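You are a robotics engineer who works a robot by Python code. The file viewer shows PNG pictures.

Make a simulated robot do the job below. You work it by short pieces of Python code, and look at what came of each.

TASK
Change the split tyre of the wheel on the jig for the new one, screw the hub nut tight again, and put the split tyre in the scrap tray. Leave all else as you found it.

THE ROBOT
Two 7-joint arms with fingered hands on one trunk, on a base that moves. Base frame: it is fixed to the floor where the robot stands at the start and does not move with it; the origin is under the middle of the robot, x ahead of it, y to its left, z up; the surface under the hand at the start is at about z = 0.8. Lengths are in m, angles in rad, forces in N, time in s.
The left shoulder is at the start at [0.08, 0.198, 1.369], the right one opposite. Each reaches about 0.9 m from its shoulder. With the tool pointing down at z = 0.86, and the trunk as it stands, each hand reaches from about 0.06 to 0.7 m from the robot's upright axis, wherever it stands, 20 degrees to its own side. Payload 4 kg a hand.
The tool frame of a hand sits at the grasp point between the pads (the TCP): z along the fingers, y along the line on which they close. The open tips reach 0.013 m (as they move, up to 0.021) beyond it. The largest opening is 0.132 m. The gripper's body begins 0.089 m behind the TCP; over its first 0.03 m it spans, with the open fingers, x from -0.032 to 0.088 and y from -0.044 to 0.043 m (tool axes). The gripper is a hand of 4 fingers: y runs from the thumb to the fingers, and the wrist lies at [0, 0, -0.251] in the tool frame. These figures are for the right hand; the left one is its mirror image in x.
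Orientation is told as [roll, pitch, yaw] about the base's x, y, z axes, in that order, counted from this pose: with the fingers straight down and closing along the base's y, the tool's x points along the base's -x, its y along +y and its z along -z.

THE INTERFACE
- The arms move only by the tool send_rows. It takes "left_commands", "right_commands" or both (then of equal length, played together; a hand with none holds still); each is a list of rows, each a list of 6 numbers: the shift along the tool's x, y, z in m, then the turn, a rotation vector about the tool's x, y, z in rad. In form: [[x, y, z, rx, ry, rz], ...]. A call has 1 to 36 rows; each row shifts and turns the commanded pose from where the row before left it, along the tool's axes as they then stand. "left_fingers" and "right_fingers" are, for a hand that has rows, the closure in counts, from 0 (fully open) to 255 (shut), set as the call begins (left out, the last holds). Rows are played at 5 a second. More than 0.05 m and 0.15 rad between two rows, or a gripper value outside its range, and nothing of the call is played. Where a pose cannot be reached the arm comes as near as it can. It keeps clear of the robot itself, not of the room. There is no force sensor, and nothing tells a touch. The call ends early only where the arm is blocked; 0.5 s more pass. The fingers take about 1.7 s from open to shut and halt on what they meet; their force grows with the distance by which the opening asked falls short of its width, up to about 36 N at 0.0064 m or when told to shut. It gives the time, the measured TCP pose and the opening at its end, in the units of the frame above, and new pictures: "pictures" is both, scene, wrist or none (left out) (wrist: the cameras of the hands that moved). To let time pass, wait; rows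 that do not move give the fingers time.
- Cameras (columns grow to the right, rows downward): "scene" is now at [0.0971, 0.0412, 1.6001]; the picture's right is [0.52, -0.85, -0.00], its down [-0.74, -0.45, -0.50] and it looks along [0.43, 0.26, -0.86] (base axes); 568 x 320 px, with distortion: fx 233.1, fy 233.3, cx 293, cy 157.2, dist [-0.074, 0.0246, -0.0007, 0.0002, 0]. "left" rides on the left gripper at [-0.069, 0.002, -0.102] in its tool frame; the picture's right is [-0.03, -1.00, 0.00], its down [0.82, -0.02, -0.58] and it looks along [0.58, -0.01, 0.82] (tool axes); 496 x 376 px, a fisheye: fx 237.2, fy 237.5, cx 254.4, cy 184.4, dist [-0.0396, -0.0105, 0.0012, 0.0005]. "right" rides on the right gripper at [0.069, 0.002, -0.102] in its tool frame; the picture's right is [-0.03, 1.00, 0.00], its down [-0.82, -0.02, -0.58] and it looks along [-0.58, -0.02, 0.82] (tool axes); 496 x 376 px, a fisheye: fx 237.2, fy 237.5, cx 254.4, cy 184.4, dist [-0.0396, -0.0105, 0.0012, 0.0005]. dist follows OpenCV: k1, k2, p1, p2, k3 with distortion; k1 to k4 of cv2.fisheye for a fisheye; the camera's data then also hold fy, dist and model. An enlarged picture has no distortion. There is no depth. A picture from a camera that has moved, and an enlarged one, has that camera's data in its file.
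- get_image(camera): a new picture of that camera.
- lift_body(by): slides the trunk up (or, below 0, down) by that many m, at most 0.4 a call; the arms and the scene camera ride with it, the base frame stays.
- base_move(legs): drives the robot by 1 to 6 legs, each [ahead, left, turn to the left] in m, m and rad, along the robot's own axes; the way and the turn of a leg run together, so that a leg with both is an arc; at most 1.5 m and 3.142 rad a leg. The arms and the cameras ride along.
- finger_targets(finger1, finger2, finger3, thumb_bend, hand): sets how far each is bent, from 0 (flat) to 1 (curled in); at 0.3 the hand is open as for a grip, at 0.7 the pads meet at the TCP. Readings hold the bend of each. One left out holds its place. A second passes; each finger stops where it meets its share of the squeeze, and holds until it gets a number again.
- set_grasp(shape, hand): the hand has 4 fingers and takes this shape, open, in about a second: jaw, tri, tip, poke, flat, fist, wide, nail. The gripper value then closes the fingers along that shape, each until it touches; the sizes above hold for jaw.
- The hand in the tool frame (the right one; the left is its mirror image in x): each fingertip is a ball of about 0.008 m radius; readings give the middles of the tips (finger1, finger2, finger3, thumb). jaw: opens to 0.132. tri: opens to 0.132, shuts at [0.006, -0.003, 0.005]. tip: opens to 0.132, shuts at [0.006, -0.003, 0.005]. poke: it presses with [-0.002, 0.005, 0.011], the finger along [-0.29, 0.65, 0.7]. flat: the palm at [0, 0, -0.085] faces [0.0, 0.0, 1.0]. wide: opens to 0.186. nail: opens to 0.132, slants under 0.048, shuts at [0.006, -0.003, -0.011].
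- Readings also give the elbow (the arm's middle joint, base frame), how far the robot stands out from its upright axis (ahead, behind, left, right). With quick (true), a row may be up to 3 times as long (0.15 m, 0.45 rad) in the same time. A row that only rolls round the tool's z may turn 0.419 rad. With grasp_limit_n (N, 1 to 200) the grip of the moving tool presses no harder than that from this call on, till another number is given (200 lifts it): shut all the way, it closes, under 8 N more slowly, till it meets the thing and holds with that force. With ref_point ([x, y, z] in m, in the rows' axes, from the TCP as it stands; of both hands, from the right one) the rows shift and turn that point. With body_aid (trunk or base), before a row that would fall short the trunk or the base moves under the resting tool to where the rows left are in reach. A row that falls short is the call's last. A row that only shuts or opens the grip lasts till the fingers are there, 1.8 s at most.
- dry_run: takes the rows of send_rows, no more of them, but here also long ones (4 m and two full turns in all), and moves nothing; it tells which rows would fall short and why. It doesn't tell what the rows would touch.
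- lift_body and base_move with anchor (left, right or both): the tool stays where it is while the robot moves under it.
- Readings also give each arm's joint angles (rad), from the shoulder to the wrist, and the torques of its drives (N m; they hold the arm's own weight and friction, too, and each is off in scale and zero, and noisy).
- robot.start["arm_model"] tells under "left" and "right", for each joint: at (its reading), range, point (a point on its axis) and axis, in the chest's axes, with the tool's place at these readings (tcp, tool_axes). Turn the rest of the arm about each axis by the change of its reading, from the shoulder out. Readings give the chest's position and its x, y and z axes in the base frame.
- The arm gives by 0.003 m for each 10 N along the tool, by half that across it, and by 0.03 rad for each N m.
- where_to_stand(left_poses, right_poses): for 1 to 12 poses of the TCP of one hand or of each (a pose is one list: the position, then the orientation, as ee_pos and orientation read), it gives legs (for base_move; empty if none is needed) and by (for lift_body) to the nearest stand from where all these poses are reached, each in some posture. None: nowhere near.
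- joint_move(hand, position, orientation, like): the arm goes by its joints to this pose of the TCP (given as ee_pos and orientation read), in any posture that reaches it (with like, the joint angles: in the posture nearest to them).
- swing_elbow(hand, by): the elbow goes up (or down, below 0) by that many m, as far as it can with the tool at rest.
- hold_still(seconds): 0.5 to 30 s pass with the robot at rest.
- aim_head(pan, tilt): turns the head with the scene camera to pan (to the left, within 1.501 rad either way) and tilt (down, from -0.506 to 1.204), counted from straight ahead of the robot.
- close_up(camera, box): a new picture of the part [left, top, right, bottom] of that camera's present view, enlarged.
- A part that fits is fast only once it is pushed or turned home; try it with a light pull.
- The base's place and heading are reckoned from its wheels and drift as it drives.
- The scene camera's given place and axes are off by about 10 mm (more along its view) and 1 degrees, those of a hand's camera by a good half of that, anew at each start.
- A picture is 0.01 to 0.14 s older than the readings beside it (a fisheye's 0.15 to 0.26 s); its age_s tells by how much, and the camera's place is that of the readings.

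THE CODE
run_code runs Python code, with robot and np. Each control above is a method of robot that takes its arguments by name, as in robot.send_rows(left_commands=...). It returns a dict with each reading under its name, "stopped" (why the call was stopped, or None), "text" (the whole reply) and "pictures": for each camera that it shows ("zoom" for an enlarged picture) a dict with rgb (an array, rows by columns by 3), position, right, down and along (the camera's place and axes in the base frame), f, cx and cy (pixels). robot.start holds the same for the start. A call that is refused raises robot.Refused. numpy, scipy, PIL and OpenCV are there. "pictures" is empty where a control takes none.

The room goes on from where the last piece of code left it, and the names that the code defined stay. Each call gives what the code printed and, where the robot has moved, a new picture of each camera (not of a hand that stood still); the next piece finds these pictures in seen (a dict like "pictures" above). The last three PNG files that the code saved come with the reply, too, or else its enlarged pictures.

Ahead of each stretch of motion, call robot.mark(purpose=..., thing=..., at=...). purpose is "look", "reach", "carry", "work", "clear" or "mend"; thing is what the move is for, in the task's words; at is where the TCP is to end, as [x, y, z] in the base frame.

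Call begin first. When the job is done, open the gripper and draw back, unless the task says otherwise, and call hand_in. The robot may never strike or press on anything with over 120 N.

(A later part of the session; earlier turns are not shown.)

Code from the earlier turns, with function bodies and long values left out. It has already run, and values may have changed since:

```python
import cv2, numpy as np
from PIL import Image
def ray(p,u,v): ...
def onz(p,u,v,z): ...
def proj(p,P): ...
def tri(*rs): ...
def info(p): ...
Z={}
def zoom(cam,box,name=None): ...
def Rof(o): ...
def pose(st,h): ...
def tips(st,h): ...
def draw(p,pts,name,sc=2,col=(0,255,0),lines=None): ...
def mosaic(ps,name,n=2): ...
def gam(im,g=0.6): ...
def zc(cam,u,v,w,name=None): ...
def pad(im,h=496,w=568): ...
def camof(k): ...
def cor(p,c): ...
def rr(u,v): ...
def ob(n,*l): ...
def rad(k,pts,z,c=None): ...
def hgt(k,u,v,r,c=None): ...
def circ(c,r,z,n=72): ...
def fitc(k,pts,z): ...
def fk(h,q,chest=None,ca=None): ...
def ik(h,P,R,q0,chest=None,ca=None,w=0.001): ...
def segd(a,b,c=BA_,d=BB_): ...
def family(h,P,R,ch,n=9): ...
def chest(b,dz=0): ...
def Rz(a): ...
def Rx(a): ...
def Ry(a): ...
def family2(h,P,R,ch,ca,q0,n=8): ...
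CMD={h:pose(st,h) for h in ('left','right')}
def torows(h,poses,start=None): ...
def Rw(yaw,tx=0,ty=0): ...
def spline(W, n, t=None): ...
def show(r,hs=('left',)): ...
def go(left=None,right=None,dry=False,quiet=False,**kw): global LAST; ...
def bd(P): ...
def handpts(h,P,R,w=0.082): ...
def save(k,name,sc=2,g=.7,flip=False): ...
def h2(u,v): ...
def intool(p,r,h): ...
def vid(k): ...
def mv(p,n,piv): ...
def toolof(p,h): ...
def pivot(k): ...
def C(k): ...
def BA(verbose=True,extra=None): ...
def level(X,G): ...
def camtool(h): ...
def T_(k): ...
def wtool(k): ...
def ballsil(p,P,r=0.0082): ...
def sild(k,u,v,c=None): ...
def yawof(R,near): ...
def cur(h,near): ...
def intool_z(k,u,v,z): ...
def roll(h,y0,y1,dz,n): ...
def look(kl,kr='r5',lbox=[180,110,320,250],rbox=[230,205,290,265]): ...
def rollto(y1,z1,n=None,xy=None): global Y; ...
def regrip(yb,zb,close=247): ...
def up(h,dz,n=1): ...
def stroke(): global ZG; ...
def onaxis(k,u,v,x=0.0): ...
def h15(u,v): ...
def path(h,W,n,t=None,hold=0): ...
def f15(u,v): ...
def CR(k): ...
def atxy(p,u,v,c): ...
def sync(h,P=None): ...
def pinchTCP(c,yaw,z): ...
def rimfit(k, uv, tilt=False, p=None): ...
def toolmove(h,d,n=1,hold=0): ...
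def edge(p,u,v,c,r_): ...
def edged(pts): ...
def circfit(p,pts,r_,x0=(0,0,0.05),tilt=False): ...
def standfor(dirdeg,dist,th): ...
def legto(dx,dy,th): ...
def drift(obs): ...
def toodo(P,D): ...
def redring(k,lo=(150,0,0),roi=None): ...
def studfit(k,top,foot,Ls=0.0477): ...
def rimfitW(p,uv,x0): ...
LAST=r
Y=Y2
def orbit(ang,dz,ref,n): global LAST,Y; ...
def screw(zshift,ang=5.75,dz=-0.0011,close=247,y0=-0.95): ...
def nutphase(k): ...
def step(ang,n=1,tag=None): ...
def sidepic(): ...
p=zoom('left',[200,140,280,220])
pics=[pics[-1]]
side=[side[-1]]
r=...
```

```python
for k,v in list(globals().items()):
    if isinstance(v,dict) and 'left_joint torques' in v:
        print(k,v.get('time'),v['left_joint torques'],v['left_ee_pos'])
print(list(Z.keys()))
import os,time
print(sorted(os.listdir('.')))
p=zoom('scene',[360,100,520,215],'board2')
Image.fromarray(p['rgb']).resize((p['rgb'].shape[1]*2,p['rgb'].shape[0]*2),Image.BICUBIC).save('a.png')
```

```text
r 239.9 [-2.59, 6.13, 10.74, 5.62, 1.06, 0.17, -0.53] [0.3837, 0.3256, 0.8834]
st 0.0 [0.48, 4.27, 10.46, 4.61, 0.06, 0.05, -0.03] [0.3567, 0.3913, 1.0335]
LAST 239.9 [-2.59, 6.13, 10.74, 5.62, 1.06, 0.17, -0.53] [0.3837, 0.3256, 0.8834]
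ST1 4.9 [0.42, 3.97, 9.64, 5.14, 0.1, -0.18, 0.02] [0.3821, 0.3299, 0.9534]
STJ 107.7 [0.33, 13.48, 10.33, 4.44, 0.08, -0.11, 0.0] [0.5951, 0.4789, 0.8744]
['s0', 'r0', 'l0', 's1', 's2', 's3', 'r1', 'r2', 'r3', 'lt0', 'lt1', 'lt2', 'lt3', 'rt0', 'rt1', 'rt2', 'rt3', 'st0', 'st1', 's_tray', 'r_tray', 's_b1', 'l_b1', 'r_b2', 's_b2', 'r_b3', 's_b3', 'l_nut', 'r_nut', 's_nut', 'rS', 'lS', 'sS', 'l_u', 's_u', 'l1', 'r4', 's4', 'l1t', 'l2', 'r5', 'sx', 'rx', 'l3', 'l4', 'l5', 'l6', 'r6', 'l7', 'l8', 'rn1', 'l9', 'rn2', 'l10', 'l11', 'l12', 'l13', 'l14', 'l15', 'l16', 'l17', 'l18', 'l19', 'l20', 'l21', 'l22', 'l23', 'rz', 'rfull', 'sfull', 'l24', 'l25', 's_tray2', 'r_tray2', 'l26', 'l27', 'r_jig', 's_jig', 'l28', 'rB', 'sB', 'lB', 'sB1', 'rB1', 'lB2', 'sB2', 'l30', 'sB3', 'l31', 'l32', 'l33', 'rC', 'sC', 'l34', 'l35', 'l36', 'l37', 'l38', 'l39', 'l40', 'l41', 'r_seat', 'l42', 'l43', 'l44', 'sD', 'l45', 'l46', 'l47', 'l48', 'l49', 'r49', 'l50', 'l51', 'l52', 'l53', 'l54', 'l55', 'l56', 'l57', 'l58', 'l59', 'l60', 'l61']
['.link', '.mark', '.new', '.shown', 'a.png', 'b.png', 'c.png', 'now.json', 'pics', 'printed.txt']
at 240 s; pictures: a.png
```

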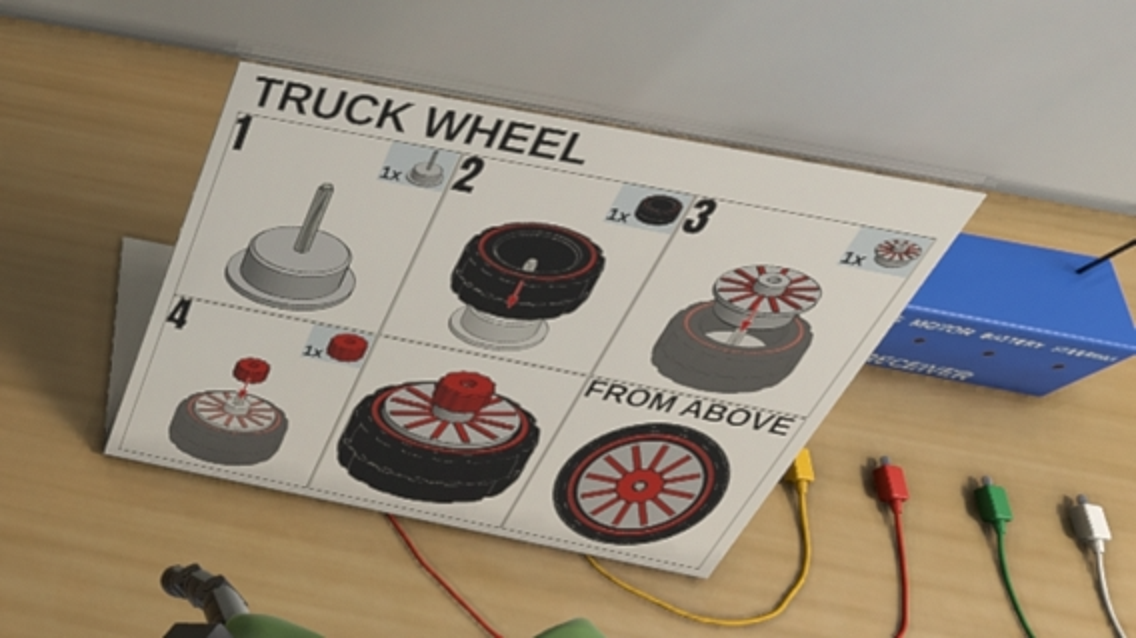

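```python
robot.mark(purpose='work',thing='hub nut',at=[0.3836,0.324,0.8833])
z=CMD['left'][0][2]
r=go(left=[CMD['left']]*2+rollto(Y+2.0,z,n=5)+[],left_fingers=200,quiet=True)
print(r['left_ee_pos'],r['left_joint torques'],r['stopped'])
pics=[];side=[]
p=zoom('left',[200,140,280,220],'l62');pics.append(gam(p['rgb']));sidepic()
r=go(left=[CMD['left']],left_fingers=255,quiet=True)
print(r['left_fingertips'],r['left_joint torques'])
p=zoom('left',[200,140,280,220]);pics.append(gam(p['rgb']));sidepic()
for i in range(2):
    r=step(0.2);sidepic()
    if r['stopped'] or abs(r['left_joint torques'][6])>0.9: break
if len(pics)%2: pics.append(pics[-1]);side.append(side[-1])
mosaic(pics,'a.png');mosaic(side,'b.png')
```

```text
[0.3834, 0.3223, 0.8844] [-0.4, 5.49, 9.03, 4.4, -0.03, 0.07, -0.1] None
[[-0.018, 0.0128, 0.0042], [0.0176, 0.0107, 0.0063], [0.0176, -0.0097, 0.0057], [-0.0183, -0.0131, 0.0046]] [0.22, 5.59, 8.53, 4.46, 0.06, -0.16, 0.03]
-5.26 yawerr 0.0028 tau [0.99, 6.01, 9.65, 5.35, -0.25, -0.47, -0.01] tips y [0.0056, 0.0016, -0.0035, -0.0022] None
-5.46 yawerr 0.0028 tau [0.36, 6.21, 10.3, 5.6, -0.17, -0.6, 0.0] tips y [0.0072, 0.0006, -0.0055, 0.002] None
at 246 s; pictures: scene, left, a.png, b.png
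```

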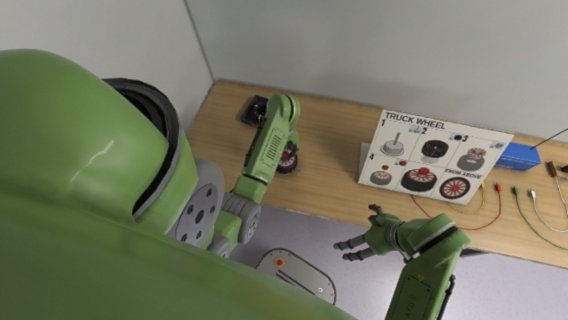

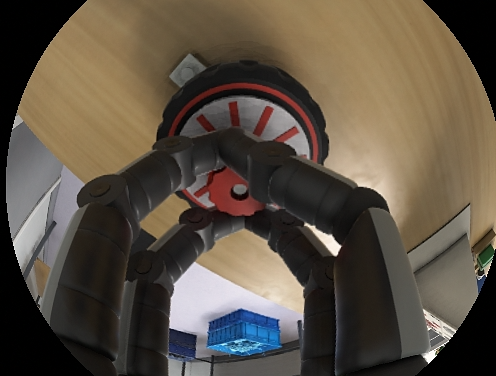

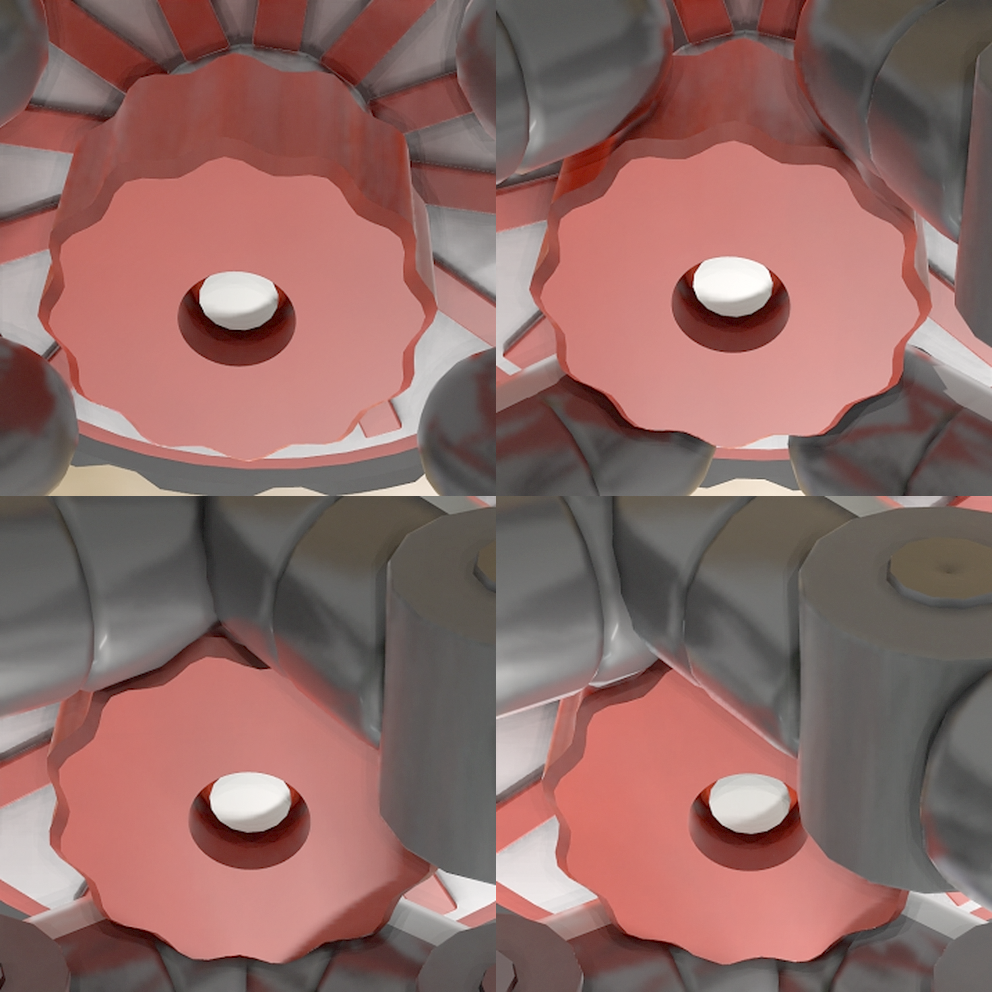

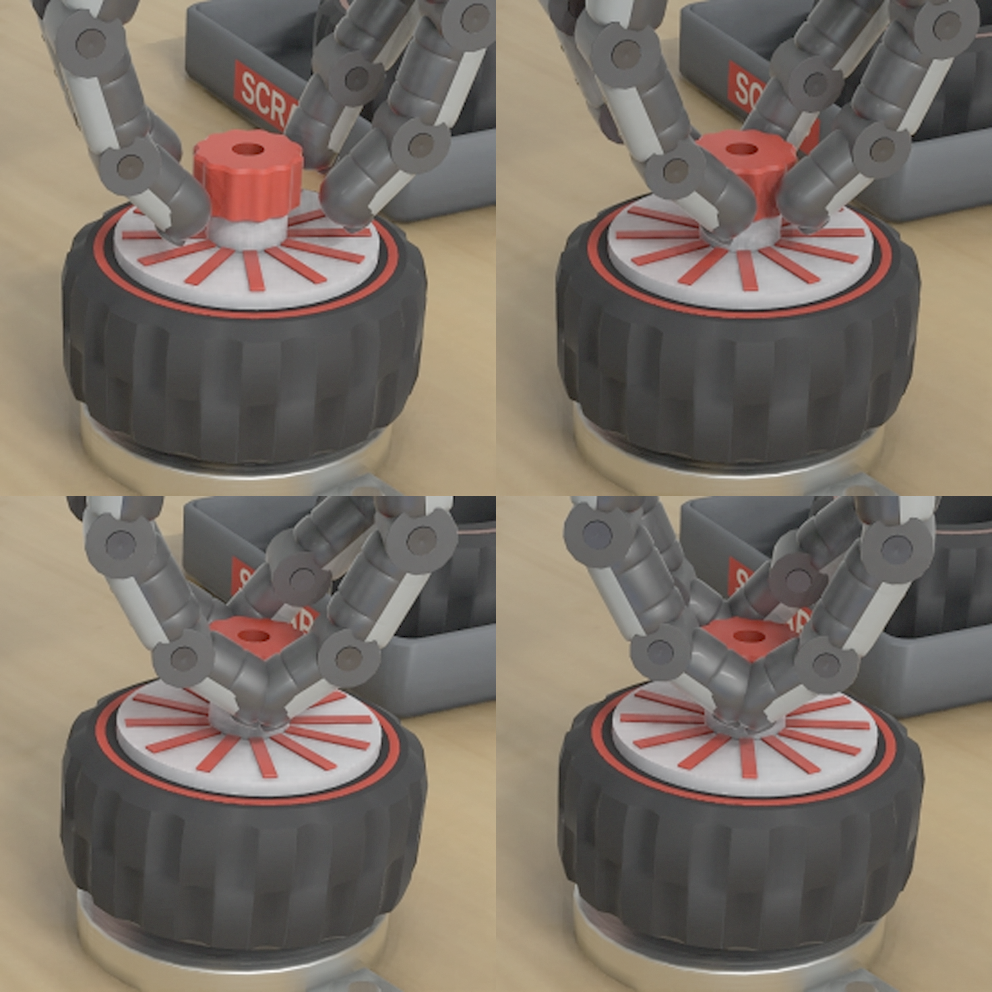

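```python
pics=[pics[-1]];side=[side[-1]]
L=up('left',-0.0035,1)
r=go(left=L+[L[-1]],quiet=True);print(r['left_ee_pos'],r['left_joint torques'],r['left_fingertips'])
p=zoom('left',[200,140,280,220]);pics.append(gam(p['rgb']));sidepic()
Image.fromarray(np.hstack(side)).save('b.png');Image.fromarray(np.hstack(pics)).save('a.png')
```

```text
[0.3836, 0.3239, 0.8831] [0.7, 5.83, 9.12, 4.63, -0.2, -0.99, -0.1] [[-0.0176, 0.0072, 0.0035], [0.0174, 0.0006, 0.0024], [0.0184, -0.0055, 0.0046], [-0.021, 0.0031, -0.0011]]
at 247 s; pictures: scene, b.png, a.png
```

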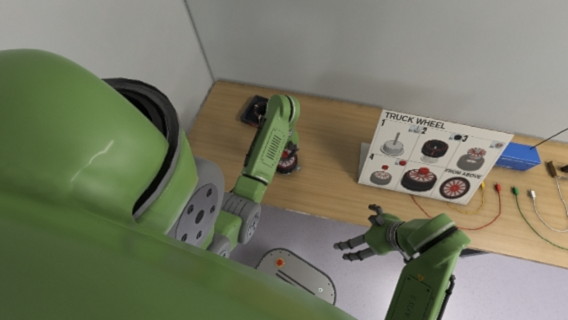

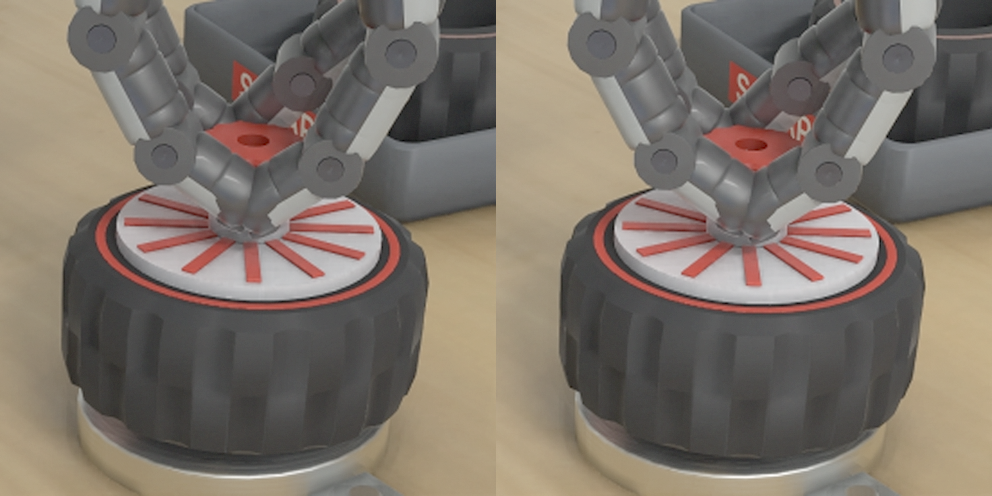

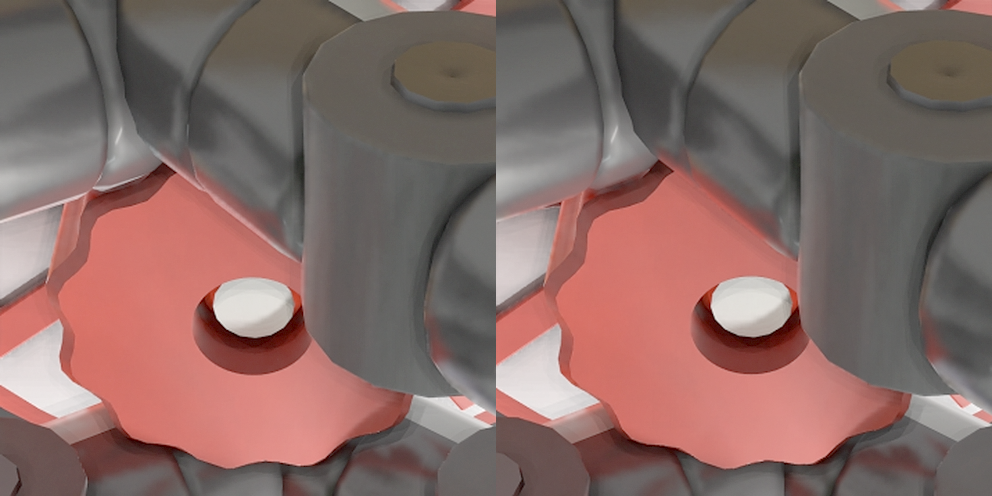

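```python
pics=[pics[-1]];side=[side[-1]]
L=up('left',-0.003,1)
r=go(left=L+[L[-1]]*2,quiet=True);print(r['left_ee_pos'],r['left_joint torques'],r['left_fingertips'])
p=zoom('left',[200,140,280,220]);pics.append(gam(p['rgb']));sidepic()
Image.fromarray(np.hstack(side)).save('b.png');Image.fromarray(np.hstack(pics)).save('a.png')
```

```text
[0.3814, 0.3241, 0.8815] [-0.96, 5.22, 7.15, 3.57, 0.47, -0.9, 0.02] [[-0.0176, 0.0072, 0.0035], [0.0174, 0.0006, 0.0024], [0.0184, -0.0055, 0.0046], [-0.021, 0.0031, -0.0011]]
at 248 s; pictures: scene, b.png, a.png
```

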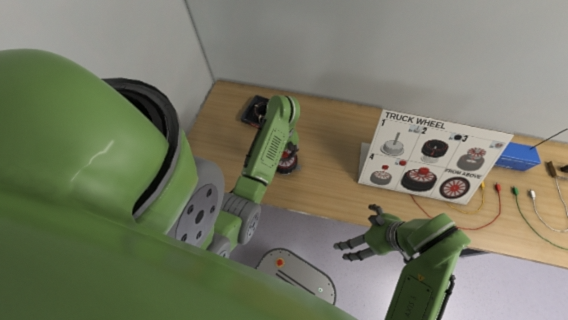

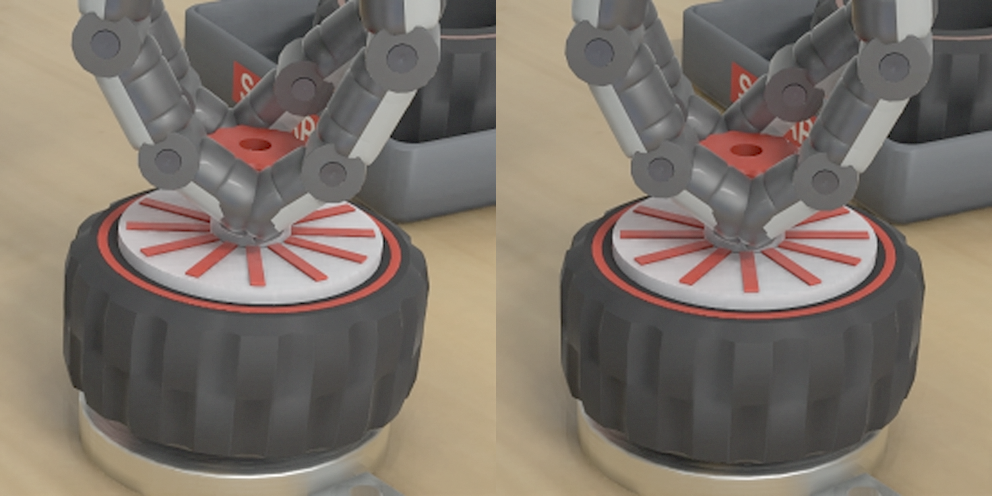

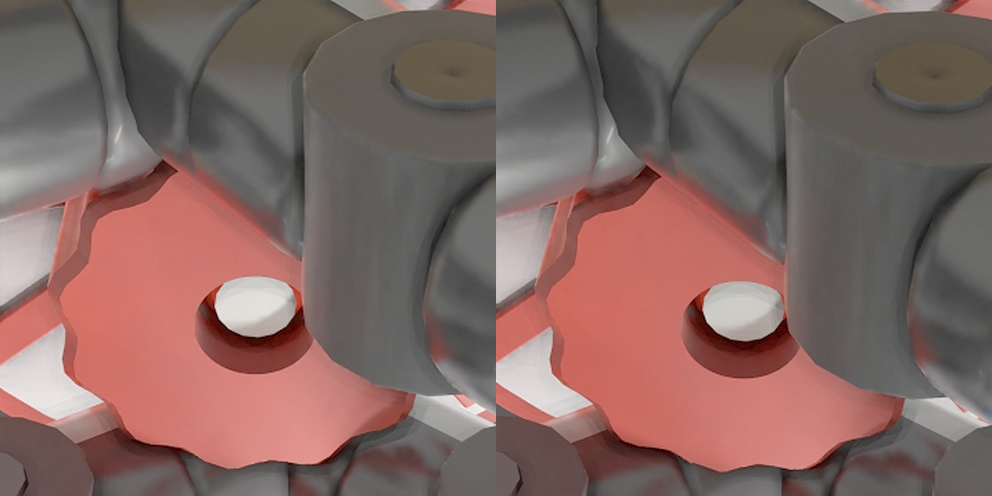

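```python
robot.mark(purpose='work',thing='hub nut',at=[0.383,0.324,0.8815])
pics=[pics[-1]];side=[side[-1]]
for i in range(3):
    r=step(0.2);sidepic();print(r['left_ee_pos'])
    if r['stopped'] or abs(r['left_joint torques'][6])>0.8: break
if len(pics)%2: pics.append(pics[-1]);side.append(side[-1])
mosaic(pics,'a.png');mosaic(side,'b.png')
```

```text
-5.66 yawerr 0.0128 tau [-0.65, 4.6, 7.59, 3.84, 0.6, -0.91, -0.55] tips y [0.0083, 0.0003, -0.0055, 0.0035] None
[0.3812, 0.3242, 0.8817]
-5.86 yawerr 0.0168 tau [-0.9, 5.4, 8.28, 4.21, 0.43, -1.17, -0.62] tips y [0.0084, 0.0003, -0.0055, 0.0035] None
[0.3812, 0.3244, 0.8817]
-6.06 yawerr 0.0178 tau [-1.63, 6.07, 8.92, 4.28, 0.58, -1.38, -0.72] tips y [0.0084, 0.0003, -0.0064, 0.0035] None
[0.3823, 0.3243, 0.882]
at 250 s; pictures: scene, left, a.png, b.png
```

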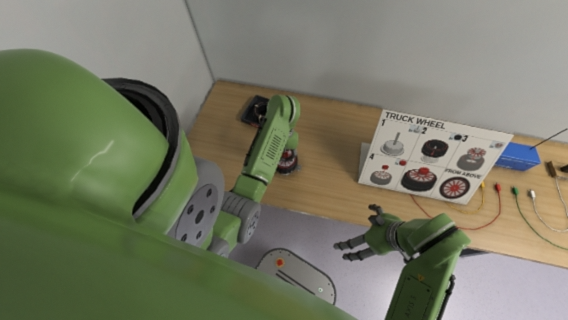

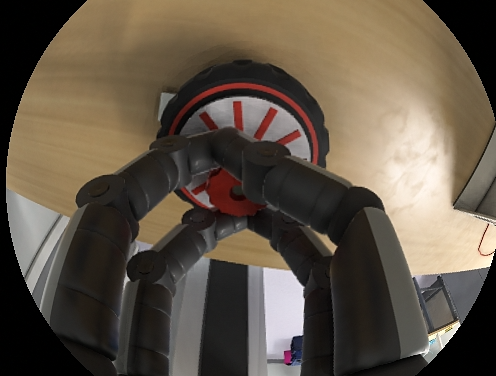

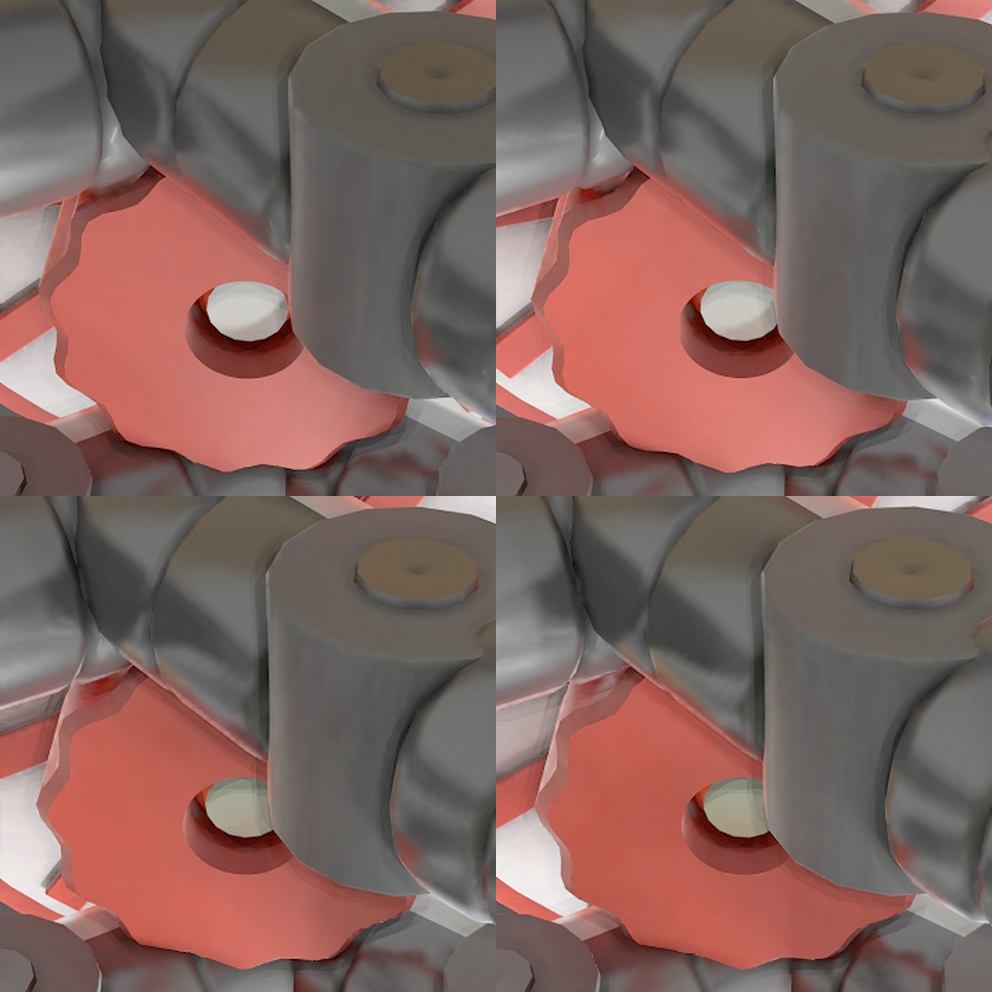

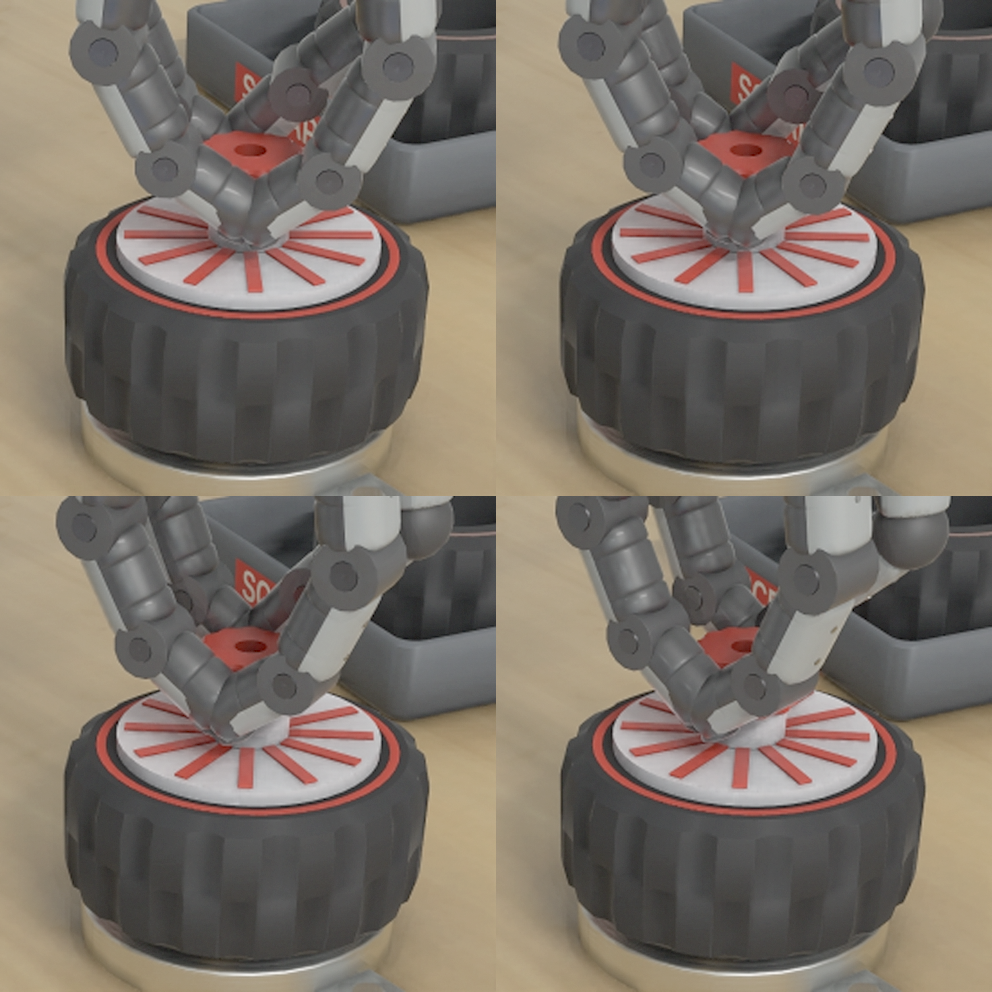

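```python
for k in ['l1','l2','l3','l4','l5','l6','l62']:
    p=Z[k];print(k,p['rgb'].shape,np.round(p['position'],4),round(p['f'],1),np.round(p['along'],2))
ims=[np.array(Image.fromarray(gam(Z[k]['rgb'])).resize((496,496))) for k in ['l1','l2','l3','l4','l5','l62']]
Image.fromarray(np.vstack([np.hstack(ims[:3]),np.hstack(ims[3:])])).save('a.png')
```

```text
l1 (496, 496, 3) [0.3124 0.3299 1.0566] 780.1 [ 0.58 -0.02 -0.82]
l2 (496, 496, 3) [0.388 0.397 1.02 ] 780.9 [-0.04 -0.57 -0.82]
l3 (496, 496, 3) [0.4525 0.3359 0.9867] 780.9 [-0.58 -0.06 -0.81]
l4 (496, 496, 3) [0.4525 0.3375 0.9851] 780.9 [-0.58 -0.06 -0.81]
l5 (496, 496, 3) [0.426  0.383  0.9845] 780.9 [-0.36 -0.45 -0.82]
l6 (496, 496, 3) [0.4529 0.337  0.996 ] 374.2 [-0.58 -0.06 -0.82]
l62 (496, 496, 3) [0.4051 0.3881 0.9858] 1425.7 [-0.18 -0.55 -0.82]
at 250 s; pictures: a.png
```

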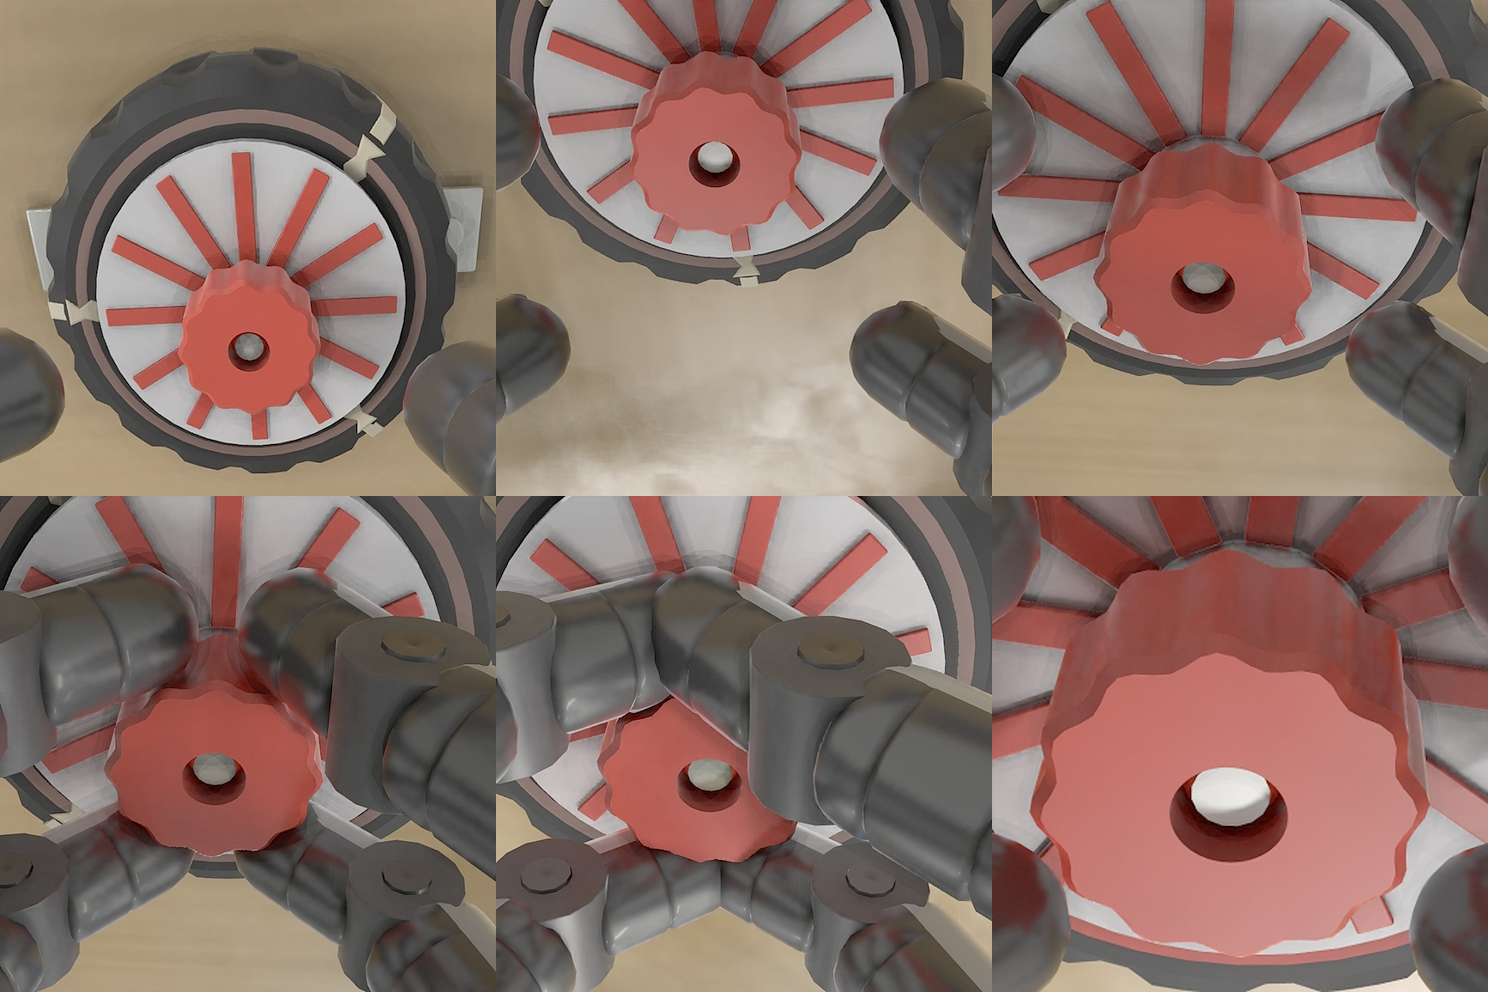

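```python
from scipy.ndimage import map_coordinates, gaussian_filter
from scipy.optimize import least_squares
p=zoom('left',[215,165,265,215],'l63')
def bp(p,u,v,z):
    d=np.array(p['right'])*((u-p['cx'])/p['f'])+np.array(p['down'])*((v-p['cy'])/p['f'])+np.array(p['along'])
    o=np.array(p['position']);return o+d*(z-o[2])/d[2]
def edges(im,c,ax,angs,r0,r1,sign):
    out=[]
    for a in angs:
        t=np.linspace(r0,r1,200);u=c[0]+ax[0]*t*np.cos(a);v=c[1]+ax[1]*t*np.sin(a)
        s=map_coordinates(im,[v,u],order=3);g=sign*np.gradient(s);i=g.argmax()
        w=np.clip(g-0.5*g[i],0,None);m=np.abs(np.arange(200)-i)<35;w=w*m
        tt=(w*t).sum()/w.sum();out.append((c[0]+ax[0]*tt*np.cos(a),c[1]+ax[1]*tt*np.sin(a)))
    return np.array(out)
def circ(P):
    f=lambda q:np.hypot(P[:,0]-q[0],P[:,1]-q[1])-q[2]
    s=least_squares(f,[*P[:,:2].mean(0),0.004],loss='soft_l1',f_scale=1e-4,x_scale=1e-3);return s.x,np.std(s.fun)
def meas(k,hc,hax,sc,sax,hang=(0,180),sang=(20,160)):
    p=Z[k];rgb=p['rgb'].astype(float)
    H=edges(gaussian_filter(rgb[...,0],0.7),hc,hax,np.radians(np.linspace(hang[0],hang[1],40)),0.85,1.2,1)
    S=edges(gaussian_filter(rgb[...,1],0.7),sc,sax,np.radians(np.linspace(sang[0],sang[1],30)),0.75,1.25,-1)
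    zt=0.8866
    hq,e=circ(np.array([bp(p,u,v,zt) for u,v in H]))
    # rescale plane so that hole radius is comparable
    res=[]
    def f(q):
        P=np.array([bp(p,u,v,zt-q[0]) for u,v in S]);return np.hypot(P[:,0]-hq[0],P[:,1]-hq[1])-q[1]
    s=least_squares(f,[0.002,0.003],x_scale=1e-3)
    s2=least_squares(lambda q:f([q[0],hq[2]*0.69]),[0.002],x_scale=1e-3)
    print(k,'hole r',round(hq[2]*1e3,3),'err',round(e*1e3,3),'depth,r',np.round(s.x*1e3,3),'fixed r depth',np.round(s2.x*1e3,3),'norm',np.round(s2.x/hq[2]*5,3))
    im=gam(p['rgb']).copy();x0,y0=int(hc[0]-1.5*hax[0]),int(hc[1]-1.5*hax[0]);w=int(3*hax[0])
    c=np.array(Image.fromarray(im[y0:y0+w,x0:x0+w]).resize((400,400),Image.BICUBIC))
    for u,v in np.vstack([H,S]): cv2.circle(c,(int((u-x0+.5)*400/w),int((v-y0+.5)*400/w)),1,(0,255,0),-1)
    return c
import cv2
cs=[meas('l3',(210.5,287.5),(31.5,26),(211.5,277),(21,16.5),(-30,210)),meas('l4',(214,283),(31.5,26),(214.5,273),(21,16.5),(-30,210)),meas('l62',(237,318),(59,47),(239,300),(39,30),(-30,210))]
Image.fromarray(np.hstack(cs+[np.array(Image.fromarray(gam(Z['l63']['rgb'])).resize((400,400)))])).save('a.png')
```

```text
l3 hole r 5.177 err 0.025 depth,r [3.343 3.476] fixed r depth [3.492] norm [3.373]
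l4 hole r 5.085 err 0.039 depth,r [3.26 3.42] fixed r depth [3.397] norm [3.34]
l62 hole r 5.15 err 0.015 depth,r [3.116 3.445] fixed r depth [3.287] norm [3.191]
at 250 s; pictures: a.png
```

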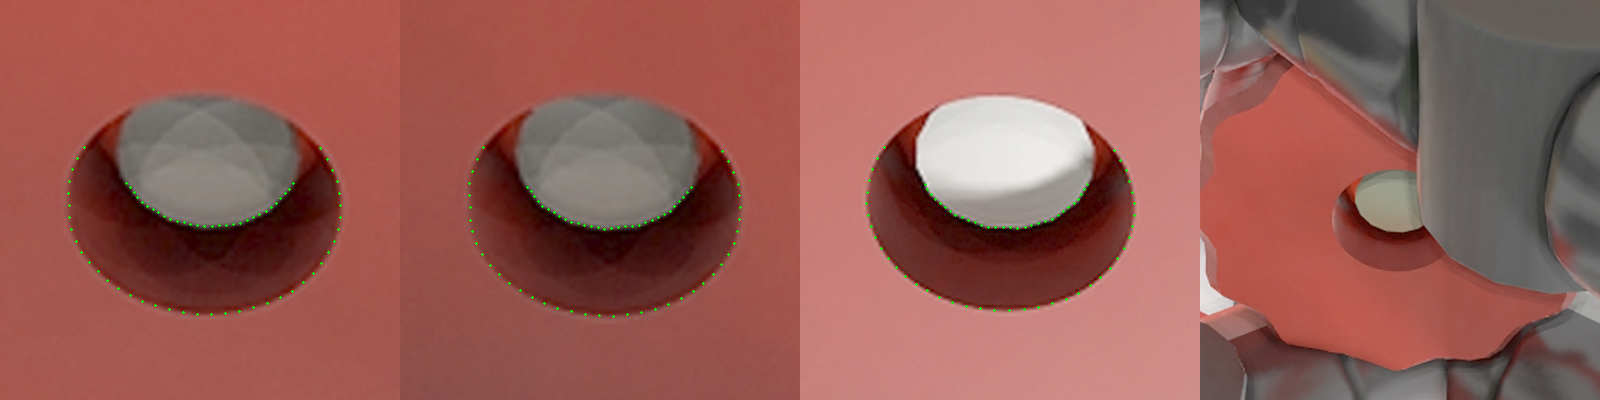

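```python
robot.mark(purpose='clear',thing='hub nut',at=[0.33,0.35,1.03])
L=up('left',0.003,1)
P,R=L[-1]
L=L+[L[-1]]*4+[(P+np.array([0,0,d]),R) for d in (0.01,0.028,0.05)]
r=go(left=L,left_fingers=185,quiet=True);print(r['left_ee_pos'],r['left_finger_gap'],r['stopped'])
pics=[];side=[];sidepic()
if not r['stopped']:
    c=cur('left',Y)
    L=path('left',[c[:4],[0.37,0.331,0.985,Y],[0.33,0.35,1.03,Y]],6,hold=2)
    r=go(left=L,left_fingers=0)
sidepic()
Image.fromarray(np.hstack(side)).save('b.png')
```

```text
[0.3857, 0.3236, 0.931] 0.0368 None
t 253.7 stopped None chest [-0.1112, 0.1915, 1.4028]
left pos [0.3465 0.3427 1.017 ] err [ 0.0165 -0.0073 -0.013 ] roterr [ 0.0007 -0.0029  0.0028] gap 0.1318
  q [0.255, -0.681, 1.403, 1.293, 1.997, 2.695, -2.447] tau [0.66, 3.67, 9.89, 4.16, -0.05, 0.1, -0.09] bend [0.3, 0.3, 0.3, 0.3]
at 254 s; pictures: scene, left, b.png
```

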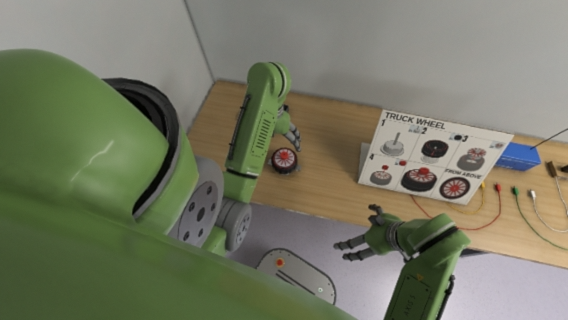

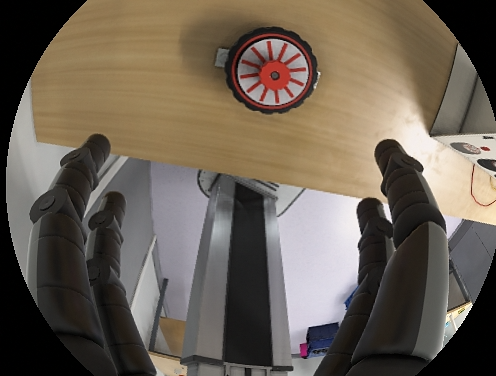

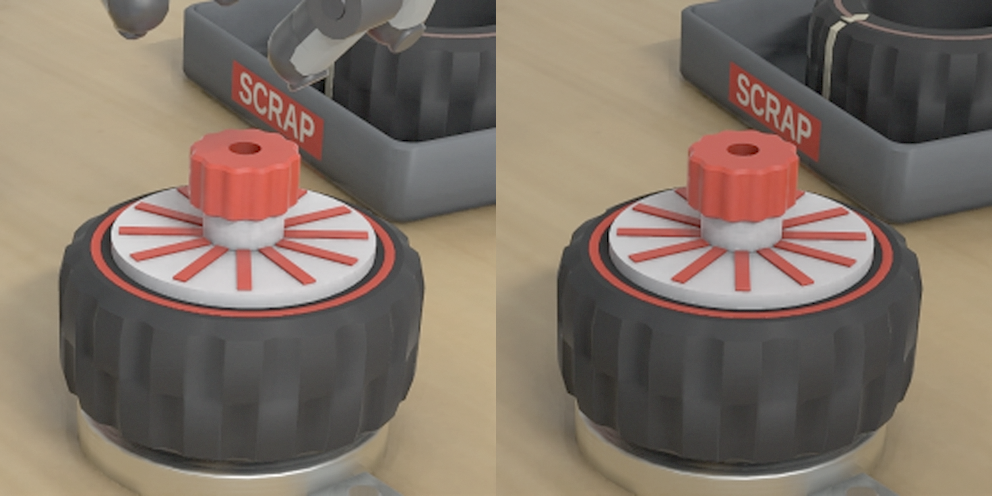

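```python
print(LAST['text'][:400])
a=zoom('right',[165,175,285,295],'rend');b=zoom('left',[215,15,330,130],'lend')
Image.fromarray(np.hstack([gam(a['rgb'])[::-1,::-1],gam(b['rgb'])])).resize((1488,744),Image.BICUBIC).save('a.png')
s=robot.get_image(camera='scene')['pictures']['scene']['rgb']
s0=robot.start['pictures']['scene']['rgb']
Image.fromarray(np.vstack([s0,s])).resize((1136,1280),Image.BICUBIC).save('b.png')
rr=robot.get_image(camera='right')['pictures']['right']['rgb']
Image.fromarray(gam(rr)[::-1,::-1]).resize((992,752),Image.BICUBIC).save('c.png')
```

```text
time: 253.7
left_ee_pos: [0.3465, 0.3427, 1.017]
left_orientation: [0.0, -0.003, 0.226]
left_finger_gap: 0.1318
left_shape: jaw
left_bend: [0.3, 0.3, 0.3, 0.3]
left_fingertips: [[-0.0181, 0.0736, 0.0049], [0.0181, 0.0738, 0.0054], [0.0181, -0.0734, 0.0063], [-0.0181, -0.0739, 0.0069]]
left_joint angles: [0.255, -0.681, 1.403, 1.293, 1.997, 2.695, -2.447]
left_joint torques: [0.66, 3.67, 9.89, 4.16
at 254 s; pictures: a.png, b.png, c.png
```

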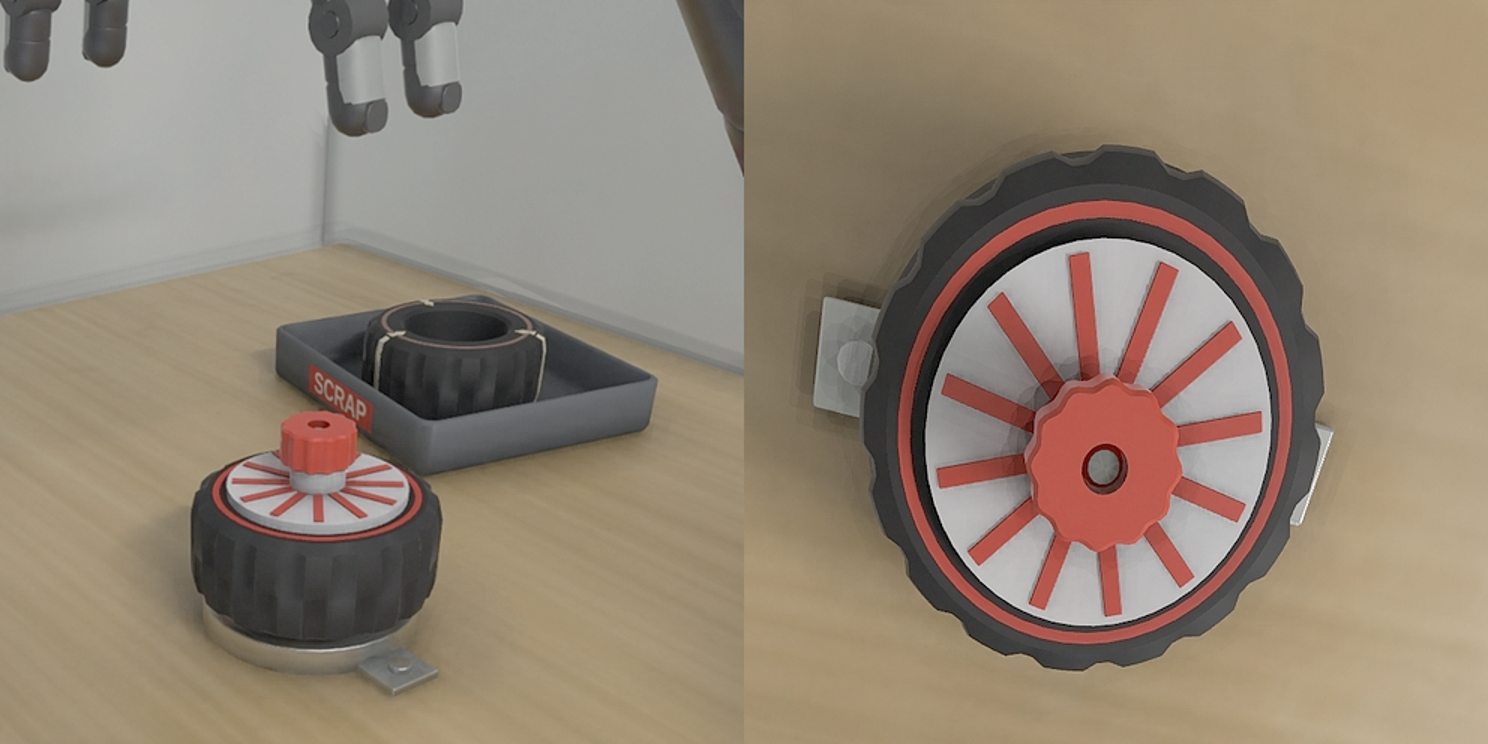

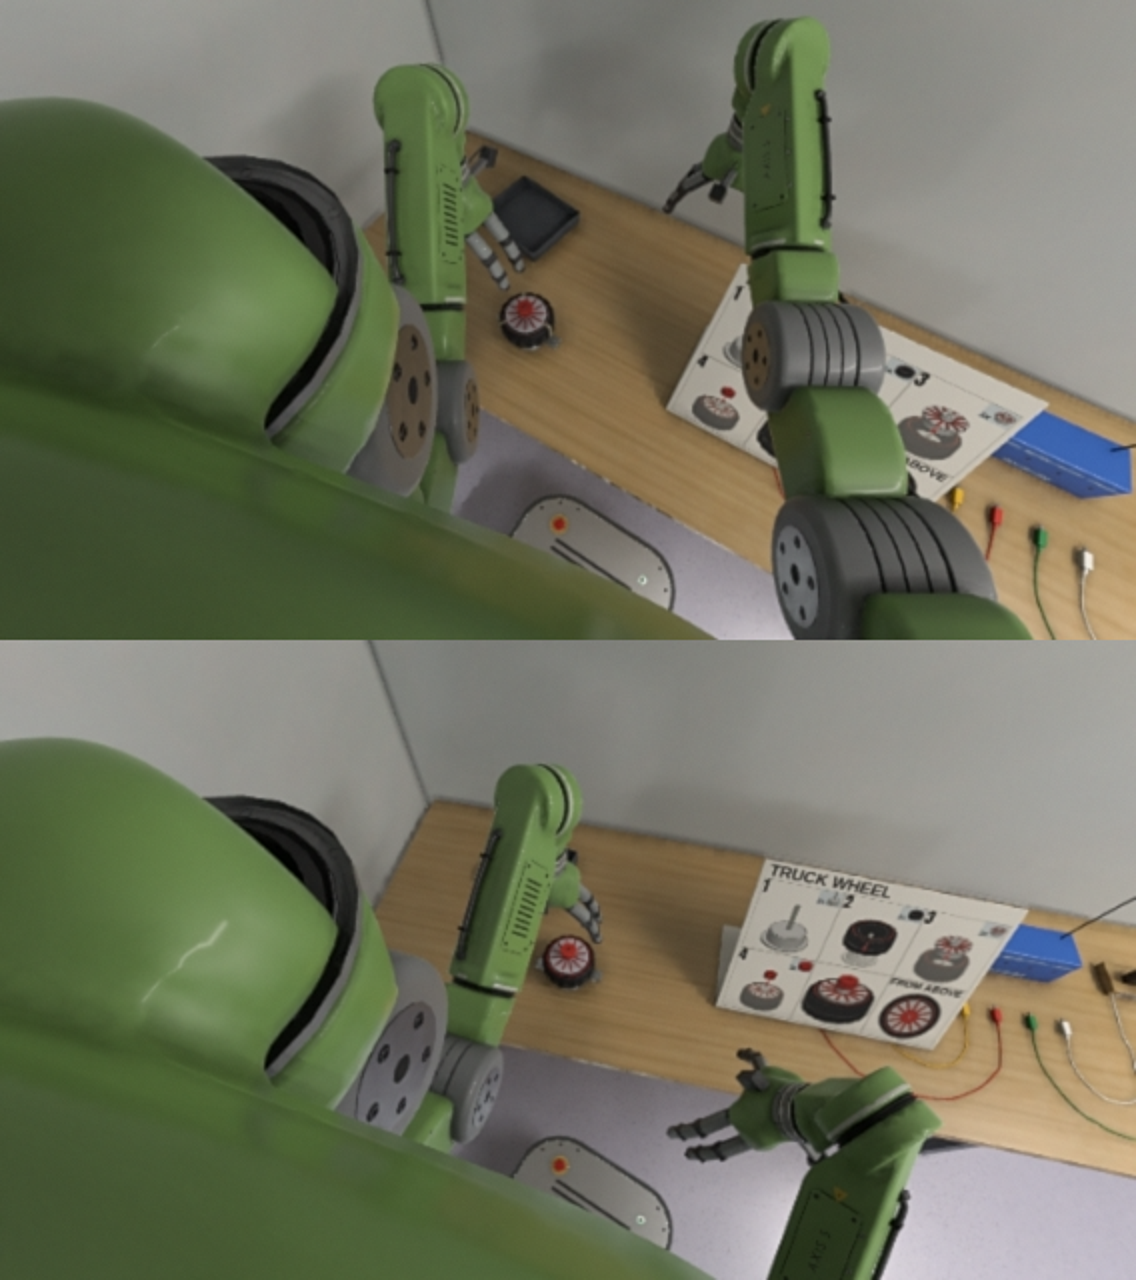

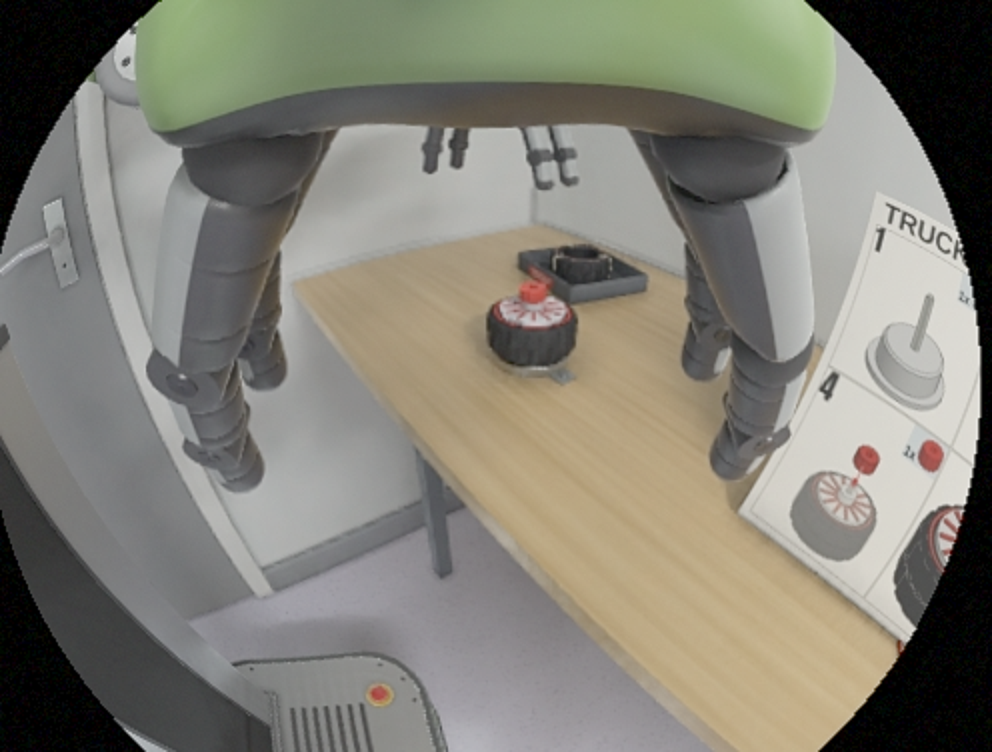

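Request:
hand_in()

```text
Handed in.
```

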